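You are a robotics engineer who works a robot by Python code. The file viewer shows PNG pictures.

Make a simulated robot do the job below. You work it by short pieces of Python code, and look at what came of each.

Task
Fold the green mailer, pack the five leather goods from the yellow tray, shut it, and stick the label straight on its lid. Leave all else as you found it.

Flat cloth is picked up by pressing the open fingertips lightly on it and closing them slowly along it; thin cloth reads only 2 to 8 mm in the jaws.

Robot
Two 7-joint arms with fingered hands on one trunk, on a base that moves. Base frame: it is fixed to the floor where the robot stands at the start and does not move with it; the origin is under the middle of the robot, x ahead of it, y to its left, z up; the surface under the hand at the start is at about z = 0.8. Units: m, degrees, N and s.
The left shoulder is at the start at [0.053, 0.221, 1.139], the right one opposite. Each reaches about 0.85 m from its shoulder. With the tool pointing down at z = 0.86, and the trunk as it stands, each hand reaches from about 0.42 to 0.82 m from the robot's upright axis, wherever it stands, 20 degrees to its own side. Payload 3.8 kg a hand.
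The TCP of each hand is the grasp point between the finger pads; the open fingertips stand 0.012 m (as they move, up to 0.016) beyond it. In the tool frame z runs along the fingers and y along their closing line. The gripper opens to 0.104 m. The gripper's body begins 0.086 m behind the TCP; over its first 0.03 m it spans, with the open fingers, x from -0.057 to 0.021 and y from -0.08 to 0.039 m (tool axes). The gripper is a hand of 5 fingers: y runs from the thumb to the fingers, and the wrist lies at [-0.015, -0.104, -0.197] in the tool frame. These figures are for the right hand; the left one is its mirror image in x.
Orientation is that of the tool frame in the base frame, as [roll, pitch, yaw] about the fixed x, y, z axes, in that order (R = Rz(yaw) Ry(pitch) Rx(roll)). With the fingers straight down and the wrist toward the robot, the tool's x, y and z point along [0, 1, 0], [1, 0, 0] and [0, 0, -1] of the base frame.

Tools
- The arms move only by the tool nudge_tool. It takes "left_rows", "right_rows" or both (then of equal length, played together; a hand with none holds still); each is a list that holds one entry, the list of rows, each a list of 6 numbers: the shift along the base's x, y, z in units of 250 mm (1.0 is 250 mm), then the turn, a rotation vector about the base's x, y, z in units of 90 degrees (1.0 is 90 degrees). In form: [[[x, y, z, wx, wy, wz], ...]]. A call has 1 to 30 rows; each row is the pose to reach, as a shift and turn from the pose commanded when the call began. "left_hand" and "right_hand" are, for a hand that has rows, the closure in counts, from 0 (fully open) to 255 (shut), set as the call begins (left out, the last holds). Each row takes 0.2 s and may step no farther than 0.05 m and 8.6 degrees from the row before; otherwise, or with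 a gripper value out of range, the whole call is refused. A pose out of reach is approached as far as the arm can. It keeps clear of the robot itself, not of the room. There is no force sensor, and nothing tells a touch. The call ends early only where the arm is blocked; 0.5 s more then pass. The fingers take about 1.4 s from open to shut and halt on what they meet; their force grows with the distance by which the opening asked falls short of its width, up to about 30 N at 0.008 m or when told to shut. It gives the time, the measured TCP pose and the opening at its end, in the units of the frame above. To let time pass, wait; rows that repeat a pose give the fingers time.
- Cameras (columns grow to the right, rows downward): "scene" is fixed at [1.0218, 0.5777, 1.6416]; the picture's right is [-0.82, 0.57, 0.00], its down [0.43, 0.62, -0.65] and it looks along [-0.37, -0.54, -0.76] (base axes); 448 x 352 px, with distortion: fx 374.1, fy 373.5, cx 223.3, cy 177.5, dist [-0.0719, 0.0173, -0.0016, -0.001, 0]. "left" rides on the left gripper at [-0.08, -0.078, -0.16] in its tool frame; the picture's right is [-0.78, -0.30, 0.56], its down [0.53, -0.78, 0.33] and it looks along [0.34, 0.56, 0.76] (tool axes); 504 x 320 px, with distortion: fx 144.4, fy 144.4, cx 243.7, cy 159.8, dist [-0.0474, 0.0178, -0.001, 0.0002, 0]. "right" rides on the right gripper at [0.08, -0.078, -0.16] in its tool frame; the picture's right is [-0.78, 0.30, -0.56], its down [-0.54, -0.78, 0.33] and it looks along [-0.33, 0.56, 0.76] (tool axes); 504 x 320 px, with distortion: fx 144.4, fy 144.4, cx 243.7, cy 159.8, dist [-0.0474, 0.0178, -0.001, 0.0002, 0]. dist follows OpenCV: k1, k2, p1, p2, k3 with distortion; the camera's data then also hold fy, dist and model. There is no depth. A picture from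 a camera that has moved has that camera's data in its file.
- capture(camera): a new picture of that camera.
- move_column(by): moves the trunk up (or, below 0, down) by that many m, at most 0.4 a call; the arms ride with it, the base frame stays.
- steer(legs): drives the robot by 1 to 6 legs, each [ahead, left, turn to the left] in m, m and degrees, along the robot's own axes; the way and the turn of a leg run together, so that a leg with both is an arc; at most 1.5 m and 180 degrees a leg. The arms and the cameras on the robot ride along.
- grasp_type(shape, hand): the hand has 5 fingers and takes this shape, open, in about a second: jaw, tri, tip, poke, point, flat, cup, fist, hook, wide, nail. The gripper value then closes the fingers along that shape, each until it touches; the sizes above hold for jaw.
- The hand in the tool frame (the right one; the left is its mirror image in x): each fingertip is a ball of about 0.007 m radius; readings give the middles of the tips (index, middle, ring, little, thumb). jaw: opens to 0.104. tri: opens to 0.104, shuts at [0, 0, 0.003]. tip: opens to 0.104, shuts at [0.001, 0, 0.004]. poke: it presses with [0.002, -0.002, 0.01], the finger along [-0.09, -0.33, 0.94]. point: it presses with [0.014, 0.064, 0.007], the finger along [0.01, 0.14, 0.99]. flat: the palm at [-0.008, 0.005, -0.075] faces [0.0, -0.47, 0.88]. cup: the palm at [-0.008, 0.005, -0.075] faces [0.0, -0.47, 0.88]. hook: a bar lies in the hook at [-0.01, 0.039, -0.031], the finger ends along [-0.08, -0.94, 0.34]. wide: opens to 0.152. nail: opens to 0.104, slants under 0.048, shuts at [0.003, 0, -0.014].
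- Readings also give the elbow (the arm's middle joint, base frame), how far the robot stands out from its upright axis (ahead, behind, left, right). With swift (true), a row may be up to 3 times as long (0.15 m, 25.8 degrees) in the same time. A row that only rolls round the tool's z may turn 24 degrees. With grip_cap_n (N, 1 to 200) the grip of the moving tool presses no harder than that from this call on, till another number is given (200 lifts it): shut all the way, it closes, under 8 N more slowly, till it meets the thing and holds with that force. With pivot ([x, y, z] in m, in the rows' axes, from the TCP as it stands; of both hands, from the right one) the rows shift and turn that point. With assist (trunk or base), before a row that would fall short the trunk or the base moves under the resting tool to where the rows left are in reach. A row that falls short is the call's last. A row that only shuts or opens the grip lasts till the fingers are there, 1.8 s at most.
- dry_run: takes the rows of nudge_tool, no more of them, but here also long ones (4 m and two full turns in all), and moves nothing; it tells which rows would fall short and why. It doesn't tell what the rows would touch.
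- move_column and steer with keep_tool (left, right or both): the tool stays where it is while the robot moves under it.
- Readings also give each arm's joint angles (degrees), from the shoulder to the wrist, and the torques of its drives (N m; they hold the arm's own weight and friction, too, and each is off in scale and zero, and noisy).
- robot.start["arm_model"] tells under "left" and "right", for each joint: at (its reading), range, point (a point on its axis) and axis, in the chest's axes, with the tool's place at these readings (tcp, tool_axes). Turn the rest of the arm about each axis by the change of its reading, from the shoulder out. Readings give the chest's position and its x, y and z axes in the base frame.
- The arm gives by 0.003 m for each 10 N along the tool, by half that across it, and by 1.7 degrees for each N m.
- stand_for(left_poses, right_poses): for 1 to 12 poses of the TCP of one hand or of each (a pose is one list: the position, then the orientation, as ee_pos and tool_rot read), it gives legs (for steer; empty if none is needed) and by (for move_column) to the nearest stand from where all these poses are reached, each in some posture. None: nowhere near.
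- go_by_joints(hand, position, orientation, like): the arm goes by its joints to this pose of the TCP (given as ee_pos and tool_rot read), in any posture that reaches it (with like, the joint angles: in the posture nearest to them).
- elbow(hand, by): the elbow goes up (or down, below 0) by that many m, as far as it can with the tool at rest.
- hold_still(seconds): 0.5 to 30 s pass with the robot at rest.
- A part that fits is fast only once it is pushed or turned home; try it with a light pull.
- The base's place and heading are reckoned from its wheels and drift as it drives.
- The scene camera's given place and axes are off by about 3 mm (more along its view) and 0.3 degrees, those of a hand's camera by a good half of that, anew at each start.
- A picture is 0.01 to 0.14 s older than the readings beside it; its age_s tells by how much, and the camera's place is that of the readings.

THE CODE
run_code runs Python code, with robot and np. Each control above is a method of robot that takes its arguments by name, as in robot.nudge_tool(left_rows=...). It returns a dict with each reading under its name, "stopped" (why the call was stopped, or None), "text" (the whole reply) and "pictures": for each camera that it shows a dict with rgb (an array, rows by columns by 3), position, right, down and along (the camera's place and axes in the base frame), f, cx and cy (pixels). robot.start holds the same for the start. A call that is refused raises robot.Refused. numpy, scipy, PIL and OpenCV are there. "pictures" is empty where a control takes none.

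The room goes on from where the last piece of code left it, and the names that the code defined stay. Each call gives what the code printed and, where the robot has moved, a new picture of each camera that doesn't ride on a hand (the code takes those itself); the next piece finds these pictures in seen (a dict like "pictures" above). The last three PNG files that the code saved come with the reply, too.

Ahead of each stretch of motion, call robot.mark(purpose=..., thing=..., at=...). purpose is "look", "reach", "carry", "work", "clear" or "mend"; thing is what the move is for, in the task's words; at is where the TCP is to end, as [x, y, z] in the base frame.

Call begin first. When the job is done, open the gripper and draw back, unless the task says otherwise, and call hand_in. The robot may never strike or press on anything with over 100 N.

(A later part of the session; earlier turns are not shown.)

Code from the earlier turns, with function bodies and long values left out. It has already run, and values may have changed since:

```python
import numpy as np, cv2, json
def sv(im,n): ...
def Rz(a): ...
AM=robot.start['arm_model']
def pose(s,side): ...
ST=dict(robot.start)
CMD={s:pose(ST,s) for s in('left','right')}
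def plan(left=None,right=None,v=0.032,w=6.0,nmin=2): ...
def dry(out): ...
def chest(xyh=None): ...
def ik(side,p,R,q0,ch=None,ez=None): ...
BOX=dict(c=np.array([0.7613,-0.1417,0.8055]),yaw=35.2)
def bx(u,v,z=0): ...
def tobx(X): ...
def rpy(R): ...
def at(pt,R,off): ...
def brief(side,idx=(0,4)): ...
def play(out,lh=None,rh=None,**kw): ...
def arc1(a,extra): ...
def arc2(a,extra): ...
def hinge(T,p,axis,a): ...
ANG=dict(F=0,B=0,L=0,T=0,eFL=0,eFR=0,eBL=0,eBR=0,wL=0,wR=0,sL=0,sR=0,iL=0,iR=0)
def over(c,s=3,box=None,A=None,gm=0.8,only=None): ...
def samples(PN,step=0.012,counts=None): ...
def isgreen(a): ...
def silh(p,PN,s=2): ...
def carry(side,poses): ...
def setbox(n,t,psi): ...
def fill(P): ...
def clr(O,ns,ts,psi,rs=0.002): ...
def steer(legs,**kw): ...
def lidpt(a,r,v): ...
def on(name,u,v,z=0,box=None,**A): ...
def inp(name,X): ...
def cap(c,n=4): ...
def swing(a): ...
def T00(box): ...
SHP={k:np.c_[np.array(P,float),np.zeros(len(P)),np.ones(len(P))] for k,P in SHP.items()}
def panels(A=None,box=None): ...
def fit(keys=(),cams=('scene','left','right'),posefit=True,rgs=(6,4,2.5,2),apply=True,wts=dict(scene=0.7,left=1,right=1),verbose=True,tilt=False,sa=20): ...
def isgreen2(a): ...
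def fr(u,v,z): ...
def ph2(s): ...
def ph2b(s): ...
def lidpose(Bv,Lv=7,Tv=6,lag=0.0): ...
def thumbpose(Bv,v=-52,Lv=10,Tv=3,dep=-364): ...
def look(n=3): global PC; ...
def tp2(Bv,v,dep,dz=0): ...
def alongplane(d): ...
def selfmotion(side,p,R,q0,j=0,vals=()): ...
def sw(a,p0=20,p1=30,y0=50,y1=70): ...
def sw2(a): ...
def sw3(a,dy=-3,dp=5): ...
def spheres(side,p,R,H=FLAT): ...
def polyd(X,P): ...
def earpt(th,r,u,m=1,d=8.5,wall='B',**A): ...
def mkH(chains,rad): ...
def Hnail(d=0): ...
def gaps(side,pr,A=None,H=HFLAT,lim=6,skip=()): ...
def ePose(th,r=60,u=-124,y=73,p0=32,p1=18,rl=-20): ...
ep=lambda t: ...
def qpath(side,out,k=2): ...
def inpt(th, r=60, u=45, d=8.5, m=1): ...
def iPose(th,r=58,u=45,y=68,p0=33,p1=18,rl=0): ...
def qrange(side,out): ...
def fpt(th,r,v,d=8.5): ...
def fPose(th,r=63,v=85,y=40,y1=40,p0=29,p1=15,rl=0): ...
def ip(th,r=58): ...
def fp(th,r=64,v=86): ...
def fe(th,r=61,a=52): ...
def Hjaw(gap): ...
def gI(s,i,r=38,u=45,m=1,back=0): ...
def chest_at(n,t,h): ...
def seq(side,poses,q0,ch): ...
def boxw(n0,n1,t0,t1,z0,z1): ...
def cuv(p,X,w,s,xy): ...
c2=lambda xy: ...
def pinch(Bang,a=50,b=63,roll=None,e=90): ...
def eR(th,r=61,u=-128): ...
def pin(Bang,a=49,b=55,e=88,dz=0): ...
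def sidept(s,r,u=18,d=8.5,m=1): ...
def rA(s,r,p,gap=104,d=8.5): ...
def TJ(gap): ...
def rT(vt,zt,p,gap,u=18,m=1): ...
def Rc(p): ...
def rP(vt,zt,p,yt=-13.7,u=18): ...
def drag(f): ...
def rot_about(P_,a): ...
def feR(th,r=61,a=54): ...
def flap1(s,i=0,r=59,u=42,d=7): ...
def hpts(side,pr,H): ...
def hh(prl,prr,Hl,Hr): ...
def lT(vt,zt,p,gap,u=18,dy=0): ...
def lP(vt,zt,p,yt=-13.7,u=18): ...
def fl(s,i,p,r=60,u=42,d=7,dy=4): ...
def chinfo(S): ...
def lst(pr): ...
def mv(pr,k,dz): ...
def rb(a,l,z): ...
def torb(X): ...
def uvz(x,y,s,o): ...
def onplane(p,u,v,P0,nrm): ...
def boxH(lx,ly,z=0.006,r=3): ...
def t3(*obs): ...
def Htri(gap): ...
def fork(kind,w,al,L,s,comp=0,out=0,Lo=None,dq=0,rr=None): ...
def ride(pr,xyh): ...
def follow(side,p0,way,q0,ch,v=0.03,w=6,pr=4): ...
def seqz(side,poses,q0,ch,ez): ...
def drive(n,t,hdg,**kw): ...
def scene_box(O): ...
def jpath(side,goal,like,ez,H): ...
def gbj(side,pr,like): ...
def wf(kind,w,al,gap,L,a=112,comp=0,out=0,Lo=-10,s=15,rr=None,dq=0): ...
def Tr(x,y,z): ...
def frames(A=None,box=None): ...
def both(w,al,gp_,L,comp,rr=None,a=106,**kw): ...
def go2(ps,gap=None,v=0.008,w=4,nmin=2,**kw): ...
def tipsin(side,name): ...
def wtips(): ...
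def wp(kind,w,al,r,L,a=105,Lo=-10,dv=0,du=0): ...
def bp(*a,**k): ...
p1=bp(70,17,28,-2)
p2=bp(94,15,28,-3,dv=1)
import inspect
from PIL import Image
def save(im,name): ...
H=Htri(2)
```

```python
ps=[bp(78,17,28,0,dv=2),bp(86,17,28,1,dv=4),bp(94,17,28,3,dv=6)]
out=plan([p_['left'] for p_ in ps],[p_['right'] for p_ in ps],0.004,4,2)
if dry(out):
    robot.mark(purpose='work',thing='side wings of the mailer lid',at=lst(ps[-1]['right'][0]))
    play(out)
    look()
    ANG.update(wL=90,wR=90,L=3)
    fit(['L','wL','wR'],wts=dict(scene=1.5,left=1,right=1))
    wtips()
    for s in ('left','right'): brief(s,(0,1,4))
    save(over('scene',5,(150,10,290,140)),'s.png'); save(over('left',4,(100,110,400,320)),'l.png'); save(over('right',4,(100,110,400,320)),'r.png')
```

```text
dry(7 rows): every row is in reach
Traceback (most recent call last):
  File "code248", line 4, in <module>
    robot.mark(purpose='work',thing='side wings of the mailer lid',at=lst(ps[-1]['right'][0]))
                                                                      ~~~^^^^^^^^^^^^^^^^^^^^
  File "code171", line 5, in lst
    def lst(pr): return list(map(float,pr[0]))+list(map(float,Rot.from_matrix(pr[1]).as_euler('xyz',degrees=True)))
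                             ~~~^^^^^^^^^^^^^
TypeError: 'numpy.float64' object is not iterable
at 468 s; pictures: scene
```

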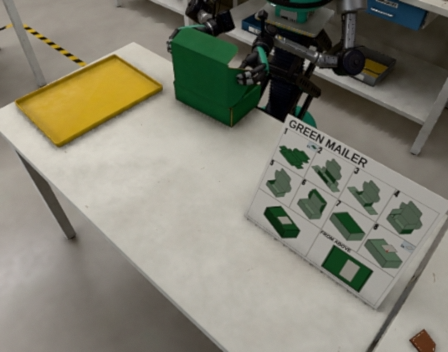

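```python
def mark(purpose,thing,pr): robot.mark(purpose=purpose,thing=thing,at=[float(x) for x in pr[0]])
mark('work','side wings of the mailer lid',ps[-1]['right'])
play(out)
look()
ANG.update(wL=90,wR=90,L=3)
fit(['L','wL','wR'],wts=dict(scene=1.5,left=1,right=1))
wtips()
for s in ('left','right'): brief(s,(0,1,4))
save(over('scene',5,(150,10,290,140)),'s.png'); save(over('left',4,(100,110,400,320)),'l.png'); save(over('right',4,(100,110,400,320)),'r.png')
```

```text
fit tbl [ 0.3379 -0.4062  0.803 ] psi 184.80 pitch 0.0 roll 0.0 {'L': '2.4±0.1', 'wL': '90.0±20.0', 'wR': '91.2±1.1'} n [118, 14, 3] med px 0.34
right a [112.  95. 106.] r [23. 26. 31.] d [-4.1 -6.   7.8]
left a [114.  97. 108.] r [23. 26. 32.] d [-6.7 -7.5  6.8]
left z 0.9887 err [0.  0.9 1.9] deg 0.5 F [ 2.1 -4.2 15.1] tips [[-8.4, 13.1, 3.6], [8.9, 14.2, 4.3], [-0.7, -1.8, 1.1]]
right z 0.9869 err [-0.4 -1.3  0.1] deg 0.2 F [ 2.7  6.3 14.6] tips [[8.6, 12.3, 4.3], [-8.8, 14.1, 3.6], [0.7, -1.0, 1.3]]
at 470 s; pictures: scene, s.png, l.png, r.png
```

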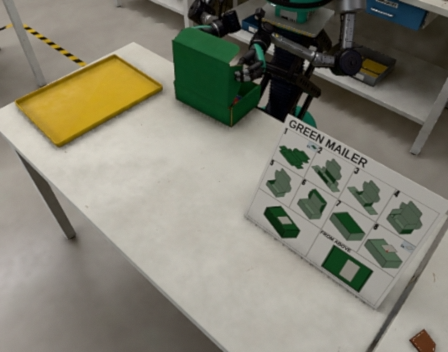

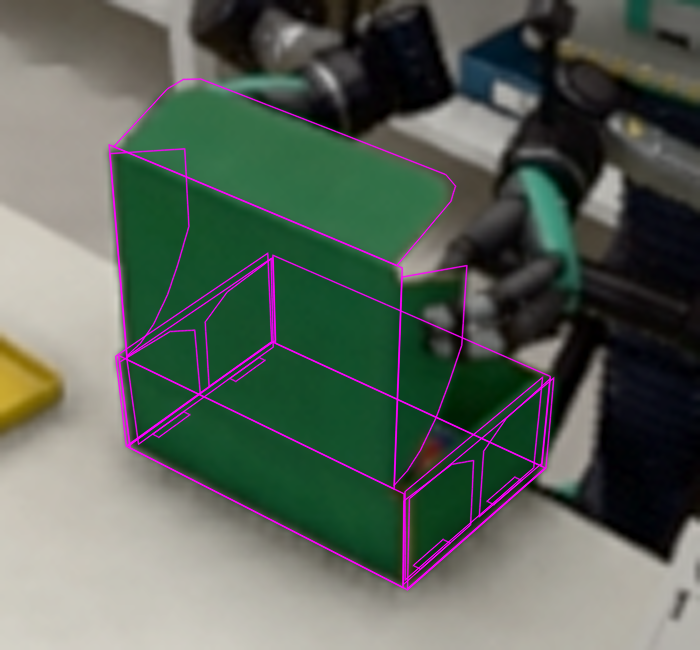

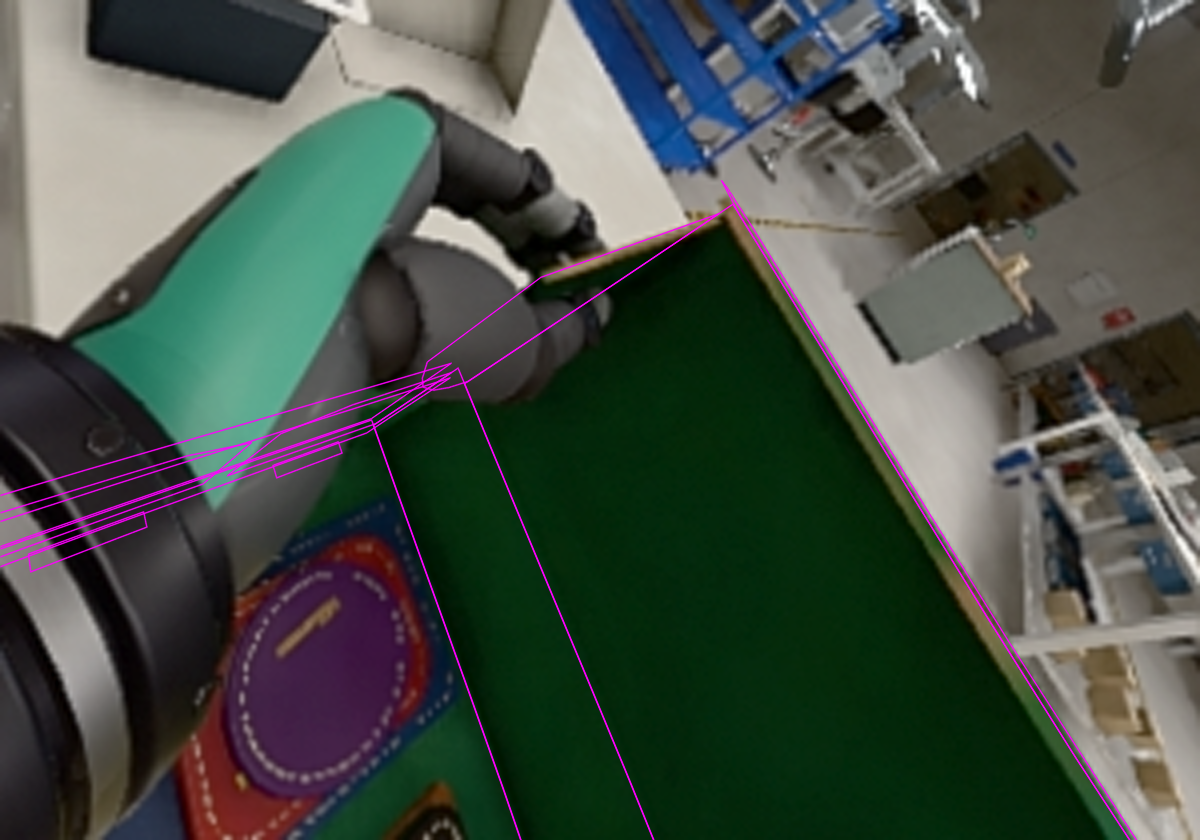

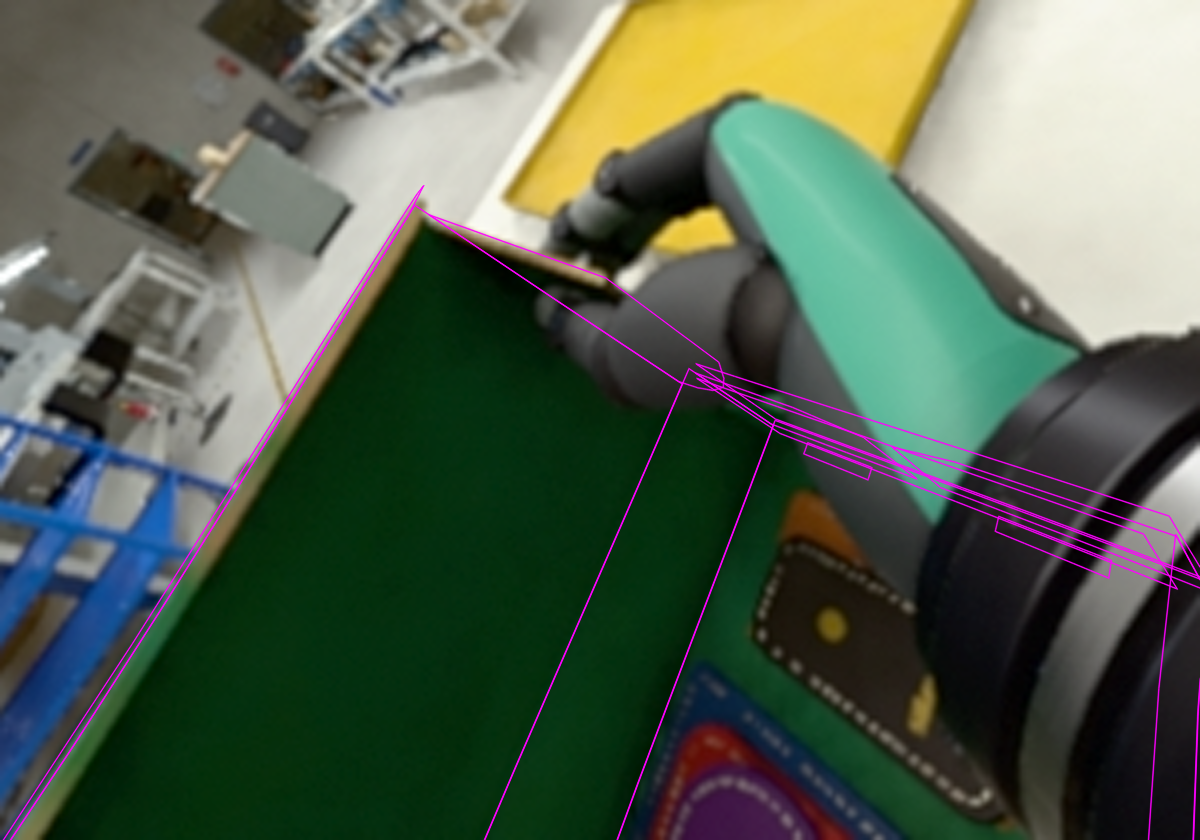

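```python
H=Htri(2)
for L in (10,22,30,36,42,46,50):
    P=bp(94,17,28,L,dv=8.5)
    print(L,tobx(P['right'][0]).round(1),hh(P['left'],P['right'],H,H)[0],gaps('right',P['right'],{**ANG,'L':L,'wL':94,'wR':94},H=H,lim=12))
ps=[bp(94,17,28,L,dv=dv) for L,dv in((8,7.5),(15,8.5),(22,8.5))]
for p_ in ps:
    for s in p_: p_[s]=(p_[s][0]+np.array([0,0,-0.001]),p_[s][1])
out=plan([p_['left'] for p_ in ps],[p_['right'] for p_ in ps],0.006,4,2)
if dry(out):
    mark('work','mailer lid',ps[-1]['right'])
    play(out)
    look()
    ANG.update(wL=94,wR=94,L=22)
    fit(['L','T'],wts=dict(scene=1.5,left=1,right=1))
    wtips()
    for s in ('left','right'): brief(s,(0,1,4))
    save(over('scene',5,(150,10,290,140)),'s.png'); save(over('left',4,(100,110,400,320)),'l.png'); save(over('right',4,(100,110,400,320)),'r.png')
```

```text
10 [-34.5 105.6 179.1] 43.4 {'wL': '-7@m3.0'}
22 [-14.9 105.6 167.6] 43.4 {'wL': '-7@m3.0'}
30 [ -3.4 105.6 157.7] 43.4 {'wL': '-7@m3.0'}
36 [  4.3 105.6 149.4] 43.4 {'T': '7@t0.5', 'wL': '-7@m3.0'}
42 [ 11.1 105.6 140.2] 43.4 {'T': '-2@t0.5', 'wL': '-7@m3.0'}
46 [ 15.1 105.6 133.8] 43.4 {'T': '-7@t0.5', 'wL': '-7@m3.0'}
50 [ 18.6 105.6 127.1] 43.4 {'T': '-12@t0.5', 'wL': '-7@m3.0', 'sL': '10@l1.5', 'iL': '12@l1.8'}
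dry(8 rows): every row is in reach
fit tbl [ 0.3363 -0.4055  0.803 ] psi 183.97 pitch 0.0 roll 0.0 {'L': '18.6±0.1', 'T': '63.0±0.7'} n [147, 26, 21] med px 0.39
right a [110.  95. 107.] r [23. 31. 34.] d [-6.6 -7.   7.7]
left a [112.  96. 108.] r [27. 34. 37.] d [-5.9 -7.3  7.1]
left z 0.9733 err [-2.   1.9  3.7] deg 0.7 F [ 2.2 -4.  11.1] tips [[-8.4, 13.1, 3.6], [8.9, 14.2, 4.3], [-0.7, -1.8, 1.1]]
right z 0.9729 err [-0.3 -1.3  3.3] deg 0.5 F [-1.1  3.2 12.2] tips [[8.8, 14.4, 3.4], [-8.6, 14.3, 3.6], [1.0, -2.4, 0.4]]
at 472 s; pictures: scene, s.png, l.png, r.png
```

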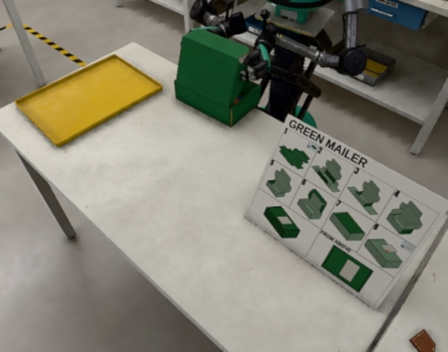

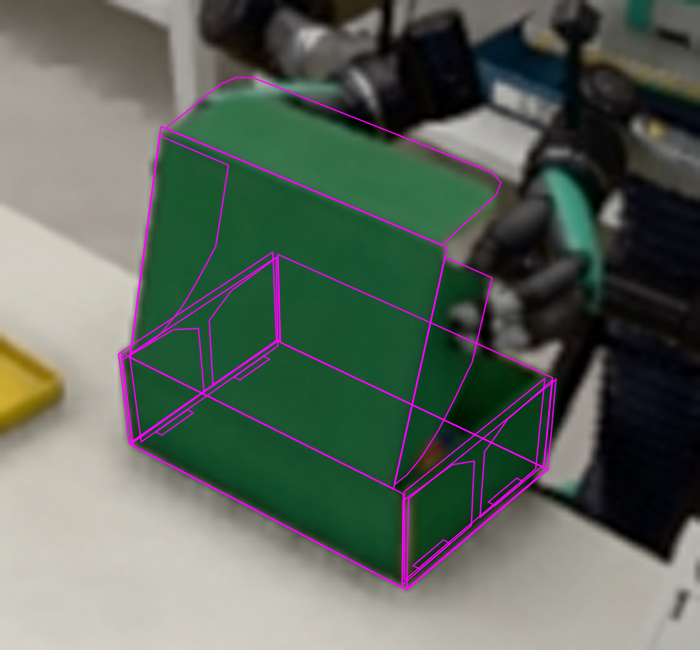

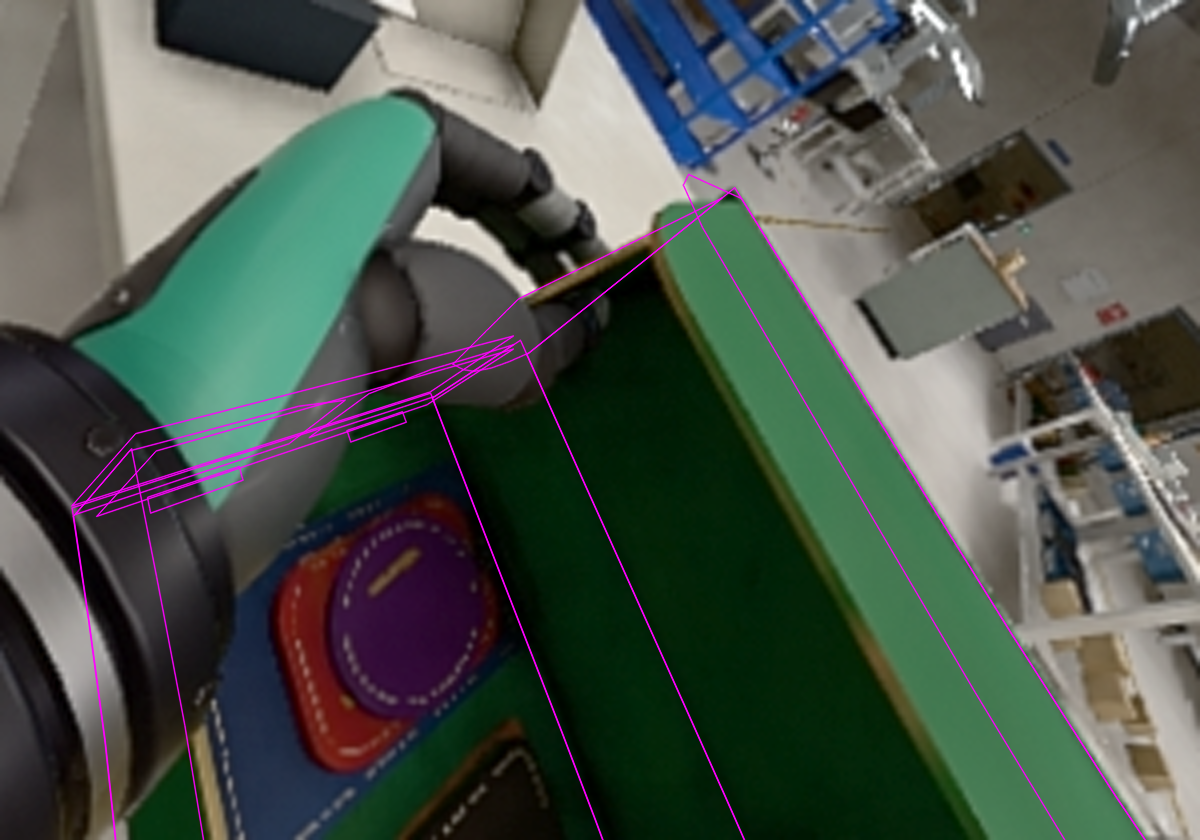

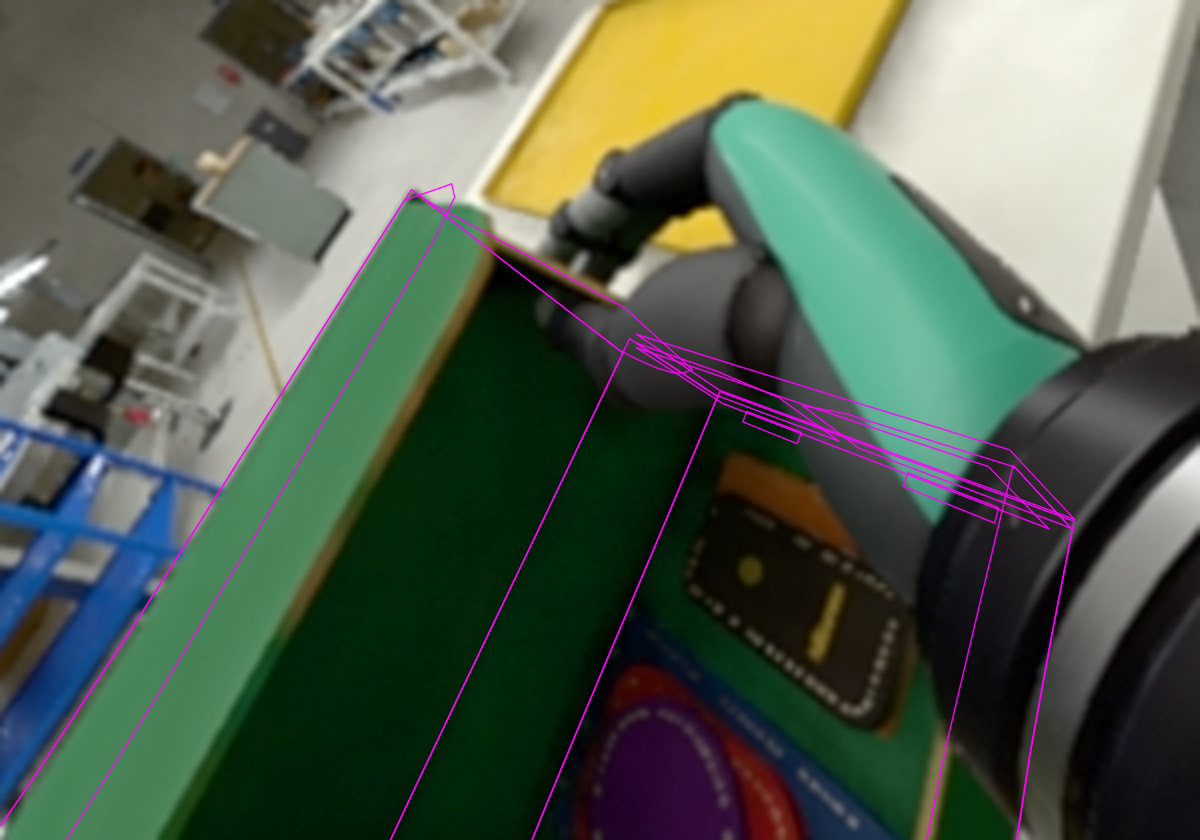

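```python
ANG['T']=72
BOX0=dict(BOX)
def lowp(L,dv=8.5,du=-2,dz=-0.001):
    p_=bp(94,17,28,L,dv=dv,du=du)
    return {s:(p_[s][0]+np.array([0,0,dz]),p_[s][1]) for s in p_}
print([ (tobx(CMD[s][0])-tobx(lowp(22)[s][0])).round(1) for s in ('left','right')])
ps=[lowp(L) for L in (28,35,42)]
out=plan([p_['left'] for p_ in ps],[p_['right'] for p_ in ps],0.006,4,2)
def show():
    save(over('scene',5,(150,10,290,140)),'s.png'); save(over('left',3,(60,80,440,320)),'l.png'); save(over('right',3,(60,80,440,320)),'r.png')
if dry(out):
    mark('work','mailer lid',ps[-1]['right'])
    play(out)
    look()
    ANG.update(wL=94,wR=94,L=37)
    fit(['L'],wts=dict(scene=1.5,left=1,right=1))
    wtips()
    for s in ('left','right'): brief(s,(0,1,4))
    show()
```

```text
[array([ 2. ,  0.6, -0. ]), array([-1. ,  0.6,  0. ])]
dry(8 rows): every row is in reach
fit tbl [ 0.3377 -0.406   0.803 ] psi 183.25 pitch 0.0 roll 0.0 {'L': '37.6±0.1'} n [128, 35, 30] med px 0.51
right a [107.  95. 107.] r [24. 37. 36.] d [-6.3 -7.1  8. ]
left a [109.  96. 109.] r [27. 40. 39.] d [-5.1 -5.4  9. ]
left z 0.9454 err [-1.7  0.   3.2] deg 0.7 F [ 1.3 -2.7 11.2] tips [[-8.4, 13.1, 3.6], [9.6, 12.7, 4.2], [-0.6, -3.3, 0.5]]
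right z 0.9453 err [-0.6 -2.1  3.1] deg 0.5 F [ 0.2  3.9 11.4] tips [[8.8, 14.4, 3.4], [-8.6, 14.3, 3.6], [1.0, -2.4, 0.4]]
at 474 s; pictures: scene, s.png, l.png, r.png
```

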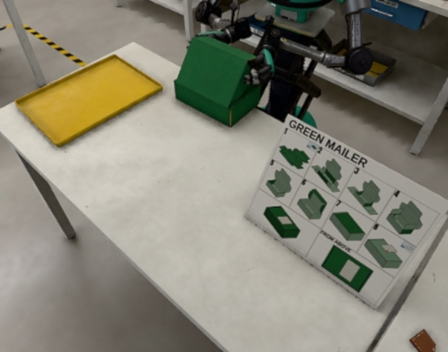

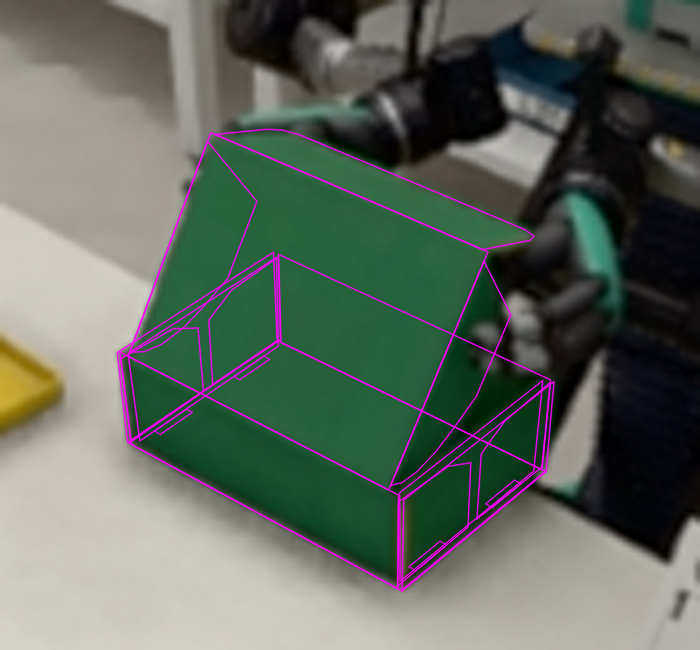

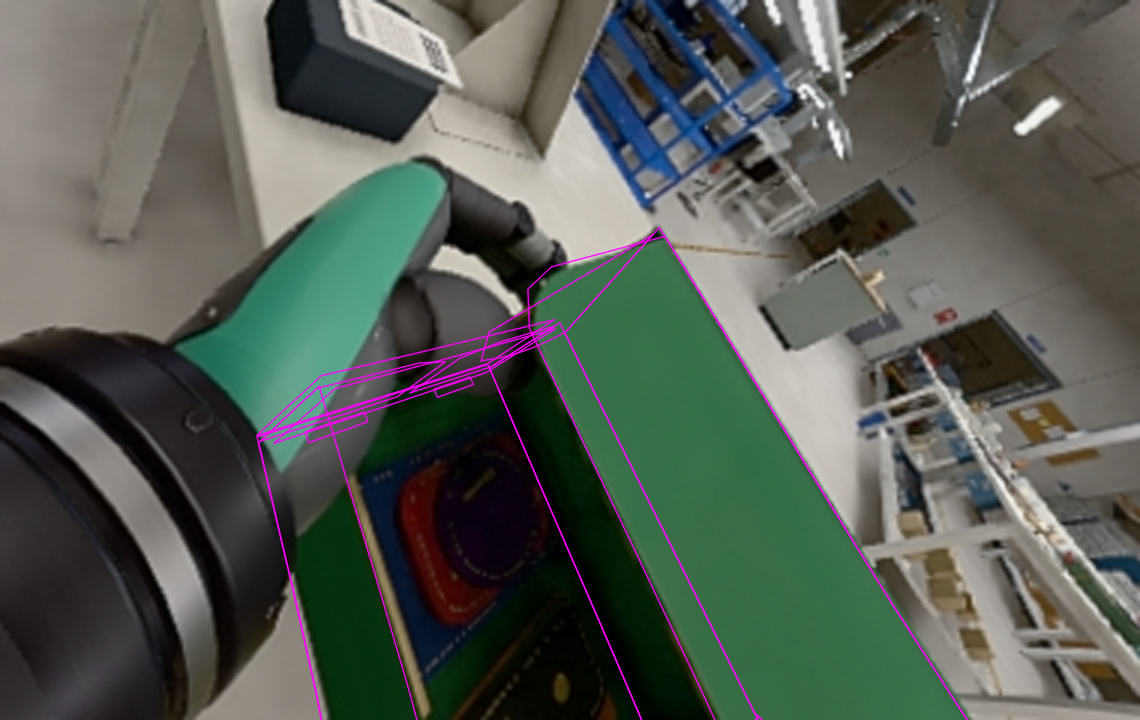

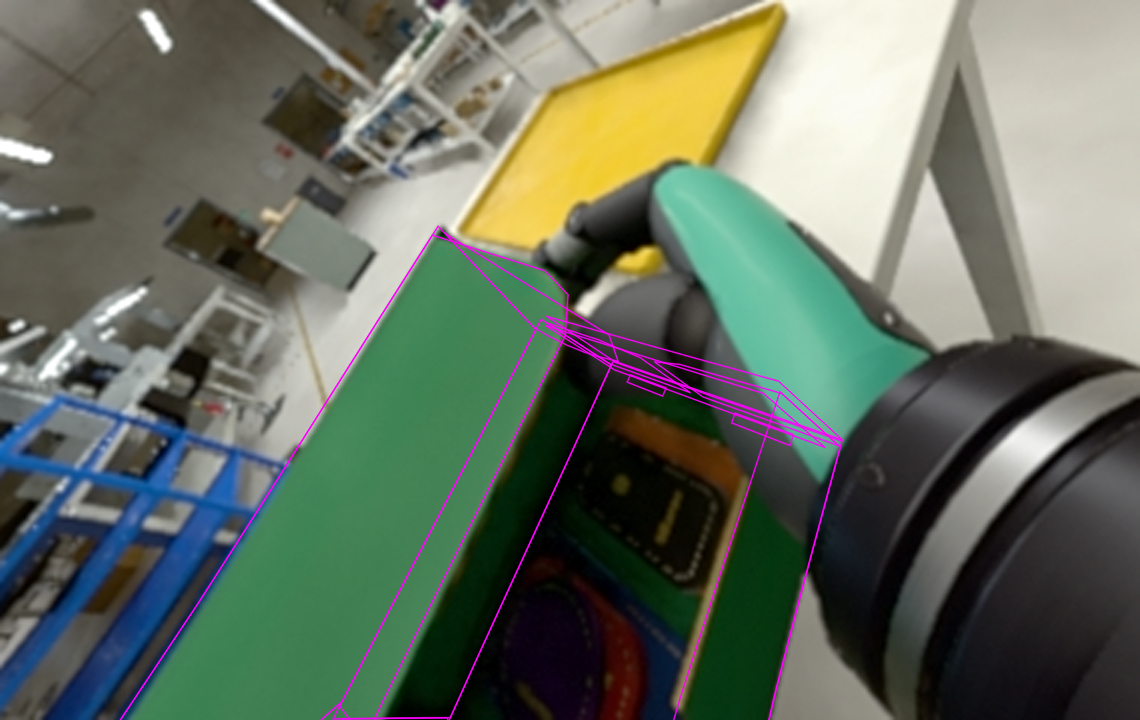

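```python
print(np.array(AM['right']['range']).round(0).tolist()); print(np.array(AM['left']['range']).round(0).tolist())
for s in('left','right'): print(s,np.round(ST[s+'_joint angles']),tobx(ST[s+'_elbow']).round(0))
from matplotlib.path import Path as MP
def sdpoly(P,V):
    V=np.array(V,float); d=np.full(len(P),1e9)
    for a,b in zip(V,np.roll(V,-1,0)):
        t=np.clip((P-a)@(b-a)/((b-a)@(b-a)),0,1); d=np.minimum(d,np.linalg.norm(P-a-t[:,None]*(b-a),axis=1))
    return np.where(MP(V).contains_points(P),-d,d)
def ext(d2,v,hw):
    dv=np.abs(v)-hw; return np.where((d2>0)&(dv>0),np.hypot(d2,dv),np.maximum(d2,dv))
print([ (L,tobx(on('L',-161.5+3.5,0,0,L=L)).round(1).tolist(),tobx(on('L',-316,0,0,L=L)).round(1).tolist(),tobx(on('T',-387,0,0,L=L,T=72)).round(1).tolist()) for L in (0,47,60,90)])
print(tobx(on('B',-158,0,0)),tobx(on('F',158,0,0)), tobx(on('L',-240,0,0.0,L=90)),tobx(on('L',-240,0,1.0,L=90)))
```

```text
[[-66.0, 170.0], [-23.0, 147.0], [-147.0, 147.0], [2.0, 144.0], [-164.0, 164.0], [-115.0, 115.0], [-172.0, 172.0]]
[[-66.0, 170.0], [-23.0, 147.0], [-147.0, 147.0], [2.0, 144.0], [-164.0, 164.0], [-115.0, 115.0], [-172.0, 172.0]]
left [ 22.  29. -49. 124. -45. -80. 156.] [ 425. -311.   83.]
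right [ 26.  26. -54. 123. -50. -92. 158.] [358. 357.  81.]
Traceback (most recent call last):
  File "code252", line 3, in <module>
    from matplotlib.path import Path as MP
ModuleNotFoundError: No module named 'matplotlib'
at 474 s; pictures: none, as the robot has not moved
```

```python
def sdpoly(P,V):
    V=np.array(V,float); d=np.full(len(P),1e9); ins=np.zeros(len(P),bool)
    for a,b in zip(V,np.roll(V,-1,0)):
        t=np.clip((P-a)@(b-a)/((b-a)@(b-a)),0,1); d=np.minimum(d,np.linalg.norm(P-a-t[:,None]*(b-a),axis=1))
        if a[1]!=b[1]: ins^=((a[1]>P[:,1])!=(b[1]>P[:,1]))&(P[:,0]<(b[0]-a[0])*(P[:,1]-a[1])/(b[1]-a[1])+a[0])
    return np.where(ins,-d,d)
def ext(d2,v,hw):
    dv=np.abs(v)-hw; return np.where((d2>0)&(dv>0),np.hypot(d2,dv),np.maximum(d2,dv))
def tobx(X): return (np.array(X)-BOX['c'])@Rz(BOX['yaw'])*1000
for L in (0,47,60,90): print(L,[tobx(x).round(1).tolist() for x in (on('L',-158,0,0,L=L),on('L',-316,0,0,L=L),on('T',-387,0,0,L=L,T=72))])
print(tobx(on('B',-158,0,0)),tobx(on('F',158,0,0)), tobx(on('L',-240,0,0.0,L=90)),tobx(on('L',-240,0,1.0,L=90)))
print(SHP['L'],SHP['F'])
```

```text
0 [[-82.7, 0.0, 79.5], [-84.1, 0.0, 237.5], [-16.7, 0.0, 260.0]]
47 [[-82.7, 0.0, 79.5], [31.9, 0.0, 188.3], [94.3, 0.0, 154.4]]
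60 [[-82.7, 0.0, 79.5], [53.4, 0.0, 159.7], [106.6, 0.0, 112.6]]
90 [[-82.7, 0.0, 79.5], [75.3, 0.0, 80.9], [97.8, 0.0, 13.5]]
[-82.6632   0.      75.9971] [83.3264 -0.     75.9884] [-0.6969  0.     80.2125] [-0.6882  0.     79.2126]
[[-158.  115.    0.    1.]
 [-316.  115.    0.    1.]
 [-316. -115.    0.    1.]
 [-158. -115.    0.    1.]] [[  82.  123.    0.    1.]
 [ 158.  123.    0.    1.]
 [ 158. -123.    0.    1.]
 [  82. -123.    0.    1.]]
at 474 s; pictures: none, as the robot has not moved
```

```python
def lidpt(a,d,L):   # (u,z) in mm; d = height over the lid's outer face
    s,c=np.sin(np.radians(L-0.5)),np.cos(np.radians(L-0.5)); return np.array([-82.7+a*s-d*c,79.5+a*c+d*s])
def tuckpt(s_,d,L,T,LL=159.5):
    a=np.radians(L-0.5+T); return lidpt(LL,0,L)+s_*np.array([np.sin(a),np.cos(a)])+d*np.array([-np.cos(a),np.sin(a)])
def sdbox(P,L,T):
    uz=P[:,[0,2]]; v=P[:,1]
    body=ext(sdpoly(uz,[(-84,0),(84,0),(84,78),(-84,79)]),v,127)
    lid=ext(sdpoly(uz,[lidpt(0,0,L),lidpt(159.5,0,L),lidpt(152,-3,L),lidpt(127,-69,L),lidpt(71,-69,L),lidpt(30,-44,L)]),v,116)
    tuck=ext(sdpoly(uz,[tuckpt(0,0,L,T),tuckpt(70,0,L,T),tuckpt(70,-3,L,T),tuckpt(0,-3,L,T)]),v,111)
    return np.c_[body,lid,tuck,P[:,2]+1.7]
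def clr(side,pr,Hh,L,T,skip=()):
    P,r=hpts(side,pr,Hh); D=sdbox(tobx(P),L,T)-r[:,None]*1000
    k=[i for i,n in enumerate(Hh[2]) if n not in skip]; D=D[k]; j=D.argmin(0)
    return {nm:(round(float(D[j[c],c]),1),Hh[2][k[j[c]]]) for c,nm in enumerate(['body','lid','tuck','table'])}
def Rb(al,be,rho,m=1):
    """right hand (m=1) or left (m=-1), box frame: y = thumb->fingers, backward and rho deg down; z toward the box's middle, be deg down; al turns about the vertical (90 = from the side)"""
    r,b=np.radians([rho,be]); y=np.array([-np.cos(r),0,-np.sin(r)]); z=np.cos(b)*np.array([0,-m,0.])+np.sin(b)*np.array([np.sin(r),0,-np.cos(r)])
    return Rz(BOX['yaw'])@Rz(m*(al-90))@np.c_[np.cross(y,z),y,z]
def cpose(L,al,be,a,vt,gap,back=0,press=0,shape=Htri):
    """thumb on the lid at (a,vt); rho chosen so that the nearest fingertip is 'back' mm behind the back wall"""
    th=lidpt(a,7.2-press,L); Pth=bx(th[0],vt,th[1]); Hh=shape(gap); off=np.array([0,-(gap/2+7.3),3])/1000
    idx=[i for i,n in enumerate(Hh[2]) if n in('i3.0','m3.0')]
    best=None
    for rho in np.arange(5,70,0.5):
        pr=at(Pth,Rb(al,be,rho),off); P=tobx(hpts('right',pr,Hh)[0][idx]); e=abs(P[:,0].max()+84+7.2+back)
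        if best is None or e<best[0]: best=(e,rho,pr,P)
    return best
ch0=chest(); q0=np.array(ST['right_joint angles'])
for al in (75,90,105):
  for be in (10,25,40,55):
    row=[]
    for L in (47,73):
        e,rho,pr,P=cpose(L,al,be,72,70,92)
        c=clr('right',pr,Htri(92),L,72 if L<50 else 105,skip=('t3.0','t2.8','i3.0','m3.0'))
        q,er,pts=ik('right',*pr,q0,ch=ch0)
        row.append('rho %.0f tips %s %s %s q %s e%.0f'%(rho,P[1].round(0),c['body'],c['lid'],q.round(0),er))
    print(al,be); print('   '+'\n   '.join(row))
```

```text
75 10
   rho 52 tips [-91.  85.  44.] (-14.9, 'r1.8') (-7.0, 'r2.0') q [ 29.  19. -10.  96.  58. -68.  93.] e0
   rho 38 tips [-91.  91.  35.] (-14.6, 'r2.0') (-3.6, 'r2.0') q [ 25.  32. -21. 100.  61. -46.  91.] e0
75 25
   rho 52 tips [-92.  88.  45.] (-8.5, 'r1.5') (-1.5, 'r2.0') q [ 38.  14.  -7.  87.  54. -85.  82.] e0
   rho 38 tips [-91.  93.  36.] (-9.5, 'r2.0') (1.5, 'r2.0') q [ 31.  23. -15.  96.  56. -68.  79.] e0
75 40
   rho 52 tips [-91.  90.  45.] (-4.1, 'r1.2') (0.9, 'r2.0') q [ 49.  15. -14.  75.  56. -93.  74.] e0
   rho 38 tips [-91.  95.  36.] (-7.7, 'r2.0') (3.3, 'r2.0') q [ 39.  16. -13.  89.  48. -86.  70.] e0
75 55
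   rho 53 tips [-91.  92.  46.] (-1.6, 'r1.0') (2.2, 'r2.0') q [  60.   10.  -15.   61.   48. -103.   62.] e0
   rho 38 tips [-91.  97.  37.] (-4.5, 'r1.5') (2.2, 'r2.0') q [ 50.  16. -20.  80.  47. -95.  64.] e0
90 10
   rho 54 tips [-92.  71.  43.] (-19.9, 'r1.5') (-10.2, 'r2.0') q [ 38.  17. -10.  81.  68. -78.  77.] e0
   rho 40 tips [-91.  71.  32.] (-22.3, 'r2.0') (-9.9, 'r2.0') q [ 33.  27. -19.  87.  77. -60.  69.] e0
90 25
   rho 54 tips [-91.  73.  43.] (-15.5, 'r1.2') (-8.1, 'r2.0') q [ 49.  13. -10.  70.  61. -92.  67.] e0
   rho 41 tips [-91.  73.  32.] (-19.1, 'r2.0') (-8.1, 'r2.0') q [ 40.  19. -15.  81.  65. -78.  62.] e0
90 40
   rho 54 tips [-91.  75.  43.] (-8.3, 'r1.2') (-6.4, 'r1.8') q [  60.   10.  -14.   56.   56. -100.   57.] e0
   rho 42 tips [-91.  75.  32.] (-17.0, 'r1.8') (-8.1, 'r2.0') q [ 50.  17. -20.  73.  60. -89.  56.] e0
90 55
   rho 56 tips [-91.  77.  43.] (2.7, 'r1.2') (3.1, 'r1.5') q [  73.    3.  -13.   36.   43. -105.   42.] e0
   rho 42 tips [-91.  77.  32.] (-11.6, 'r1.5') (-10.3, 'r1.8') q [ 62.  18. -32.  64.  62. -93.  51.] e0
105 10
   rho 52 tips [-91.  56.  44.] (-18.7, 'r1.5') (-11.1, 'r2.2') q [ 49.  14. -11.  63.  72. -88.  60.] e0
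   rho 38 tips [-91.  50.  35.] (-29.7, 'r2.0') (-8.7, 'r2.5') q [ 43.  21. -19.  71.  84. -73.  50.] e0
105 25
   rho 53 tips [-92.  58.  44.] (-13.2, 'l1.5') (-9.2, 'r2.0') q [  60.    4.   -2.   50.   52. -101.   47.] e0
   rho 40 tips [-91.  53.  34.] (-21.4, 'r2.0') (-11.5, 'r2.5') q [ 50.  14. -14.  65.  68. -87.  44.] e0
105 40
   rho 54 tips [-91.  60.  44.] (-1.8, 'l1.5') (-0.2, 'l2.0') q [  74.    1.   -4.   29.   42. -103.   34.] e0
   rho 40 tips [-91.  55.  33.] (-15.3, 'l1.8') (-11.1, 'r2.2') q [ 62.  18. -32.  58.  73. -89.  41.] e0
105 55
   rho 55 tips [-92.  62.  44.] (4.0, 'm2.8') (10.4, 't2.5') q [ 88.   1. -47.  11.  73. -98.  25.] e11
   rho 42 tips [-91.  57.  33.] (-6.3, 'r1.8') (-6.1, 'r2.0') q [ 67.   8. -25.  49.  53. -99.  31.] e0
at 474 s; pictures: none, as the robot has not moved
```

```python
print(Hjaw(80)[2][:16])
def cpose(L,al,be,a,vt,gap,back=0,press=0,shape=Hjaw):
    th=lidpt(a,7.2-press,L); Pth=bx(th[0],vt,th[1]); Hh=shape(gap); off=np.array([0,-(gap/2+7.3),2.5])/1000
    idx=[i for i,n in enumerate(Hh[2]) if n[0] in 'imrl']
    best=None
    for rho in np.arange(5,75,0.5):
        pr=at(Pth,Rb(al,be,rho),off); X,r=hpts('right',pr,Hh); P=tobx(X[idx])
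        d=ext(sdpoly(P[:,[0,2]],[(-84,0),(84,0),(84,78),(-84,79)]),P[:,1],127)-r[idx]*1000
        if d.min()<back: break
        best=(d.min(),rho,pr,P[d.argmin()],Hh[2][idx[d.argmin()]])
    return best
for al in (80,95):
  for be in (10,25,40,55):
    row=[]
    for L in (47,73):
        e,rho,pr,P,nm=cpose(L,al,be,70,70,88)
        c=clr('right',pr,Hjaw(88),L,72 if L<50 else 105,skip=('t3.0','t2.8'))
        q,er,pts=ik('right',*pr,q0,ch=ch0)
        row.append('rho %.0f contact %s %s %s %s q %s e%.0f'%(rho,nm,P.round(0),c['lid'],c['table'],q.round(0),er))
    print(al,be); print('   '+'\n   '.join(row))
```

```text
['i0.2', 'i0.5', 'i0.8', 'i1.0', 'i1.2', 'i1.5', 'i1.8', 'i2.0', 'i2.2', 'i2.5', 'i2.8', 'i3.0', 'm0.2', 'm0.5', 'm0.8', 'm1.0']
80 10
   rho 30 contact l1.5 [-92. 132.  57.] (0.2, 't2.5') (43.1, 'l3.0') q [ 30.  28. -18.  95.  65. -49.  76.] e0
   rho 15 contact l1.8 [-92. 131.  49.] (1.1, 't2.5') (37.9, 'l3.0') q [ 65.  57. -81.  99.  -6.  -3. 172.] e0
80 25
   rho 36 contact l2.0 [-92. 131.  56.] (3.3, 't2.5') (42.6, 'l3.0') q [ 38.  21. -14.  89.  59. -72.  72.] e0
   rho 22 contact l2.2 [-91. 131.  48.] (4.1, 't2.5') (36.1, 'l3.0') q [ 34.  35. -27.  98.  62. -50.  73.] e0
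80 40
   rho 42 contact l2.8 [-92. 127.  52.] (6.2, 't2.5') (44.0, 'r3.0') q [ 49.  13. -12.  78.  51. -91.  65.] e0
   rho 27 contact l2.8 [-91. 130.  46.] (6.8, 't2.5') (37.7, 'r3.0') q [ 39.  21. -17.  92.  50. -78.  64.] e0
80 55
   rho 47 contact r3.0 [-91. 104.  48.] (8.5, 't2.5') (42.8, 'r3.0') q [  60.    9.  -16.   62.   46. -102.   56.] e0
   rho 32 contact r3.0 [-92. 108.  40.] (8.7, 't2.5') (35.0, 'r3.0') q [ 52.  21. -27.  82.  51. -89.  62.] e0
95 10
   rho 36 contact l0.8 [-92. 133.  57.] (2.4, 't2.5') (35.7, 'l3.0') q [ 39.  22. -16.  80.  77. -66.  60.] e0
   rho 20 contact l0.8 [-93. 131.  49.] (2.0, 't2.5') (31.1, 'l3.0') q [ 39.  37. -34.  85.  99. -40.  42.] e0
95 25
   rho 44 contact l3.0 [-92. 102.  39.] (5.4, 't2.5') (33.9, 'l3.0') q [ 49.   8.  -4.  70.  55. -92.  55.] e0
   rho 31 contact l1.2 [-93. 127.  45.] (4.9, 't2.5') (23.1, 'l3.0') q [ 42.  23. -19.  81.  71. -72.  52.] e0
95 40
   rho 48 contact r3.0 [-92.  85.  43.] (7.9, 't2.5') (37.4, 'r3.0') q [ 61.  11. -16.  56.  58. -97.  50.] e0
   rho 36 contact r3.0 [-92.  84.  32.] (7.2, 't2.5') (26.2, 'r3.0') q [ 52.  20. -23.  73.  64. -85.  50.] e0
95 55
   rho 52 contact r3.0 [-92.  90.  44.] (9.7, 't2.5') (38.4, 'r3.0') q [  74.    3.  -14.   35.   43. -104.   37.] e0
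   rho 38 contact r3.0 [-92.  88.  33.] (8.9, 't2.5') (27.1, 'r3.0') q [ 63.  18. -34.  63.  63. -92.  46.] e0
at 474 s; pictures: none, as the robot has not moved
```

```python
BOXn=dict(BOX); BOX.update(BOX0)
ps=[lowp(L) for L in (46.5,51)]
BOX.update(BOXn)
out=plan([p_['left'] for p_ in ps],[p_['right'] for p_ in ps],0.005,4,2)
if dry(out):
    mark('work','mailer lid',ps[-1]['right'])
    play(out)
    look()
    ANG.update(wL=94,wR=94,L=46)
    fit(['L'],wts=dict(scene=1.5,left=1,right=1))
    wtips()
    for s in ('left','right'): brief(s,(0,1,4))
    show()
```

```text
dry(5 rows): every row is in reach
fit tbl [ 0.3383 -0.4058  0.803 ] psi 183.79 pitch 0.0 roll 0.0 {'L': '46.5±0.0'} n [136, 44, 41] med px 0.40
right a [106.  96. 108.] r [25. 40. 37.] d [-6.8 -7.7  7.6]
left a [108.  98. 110.] r [27. 42. 39.] d [-4.3 -4.7  9.8]
left z 0.9307 err [-2.9 -1.   3.4] deg 0.6 F [-1.8 -3.2 11.7] tips [[-8.4, 13.1, 3.6], [9.6, 12.7, 4.2], [-0.6, -3.3, 0.5]]
right z 0.9300 err [-0.6 -2.3  2.7] deg 0.5 F [ 0.8  4.9 11.2] tips [[8.8, 14.4, 3.4], [-8.6, 14.3, 3.6], [1.0, -2.4, 0.4]]
at 476 s; pictures: scene, s.png, l.png, r.png
```

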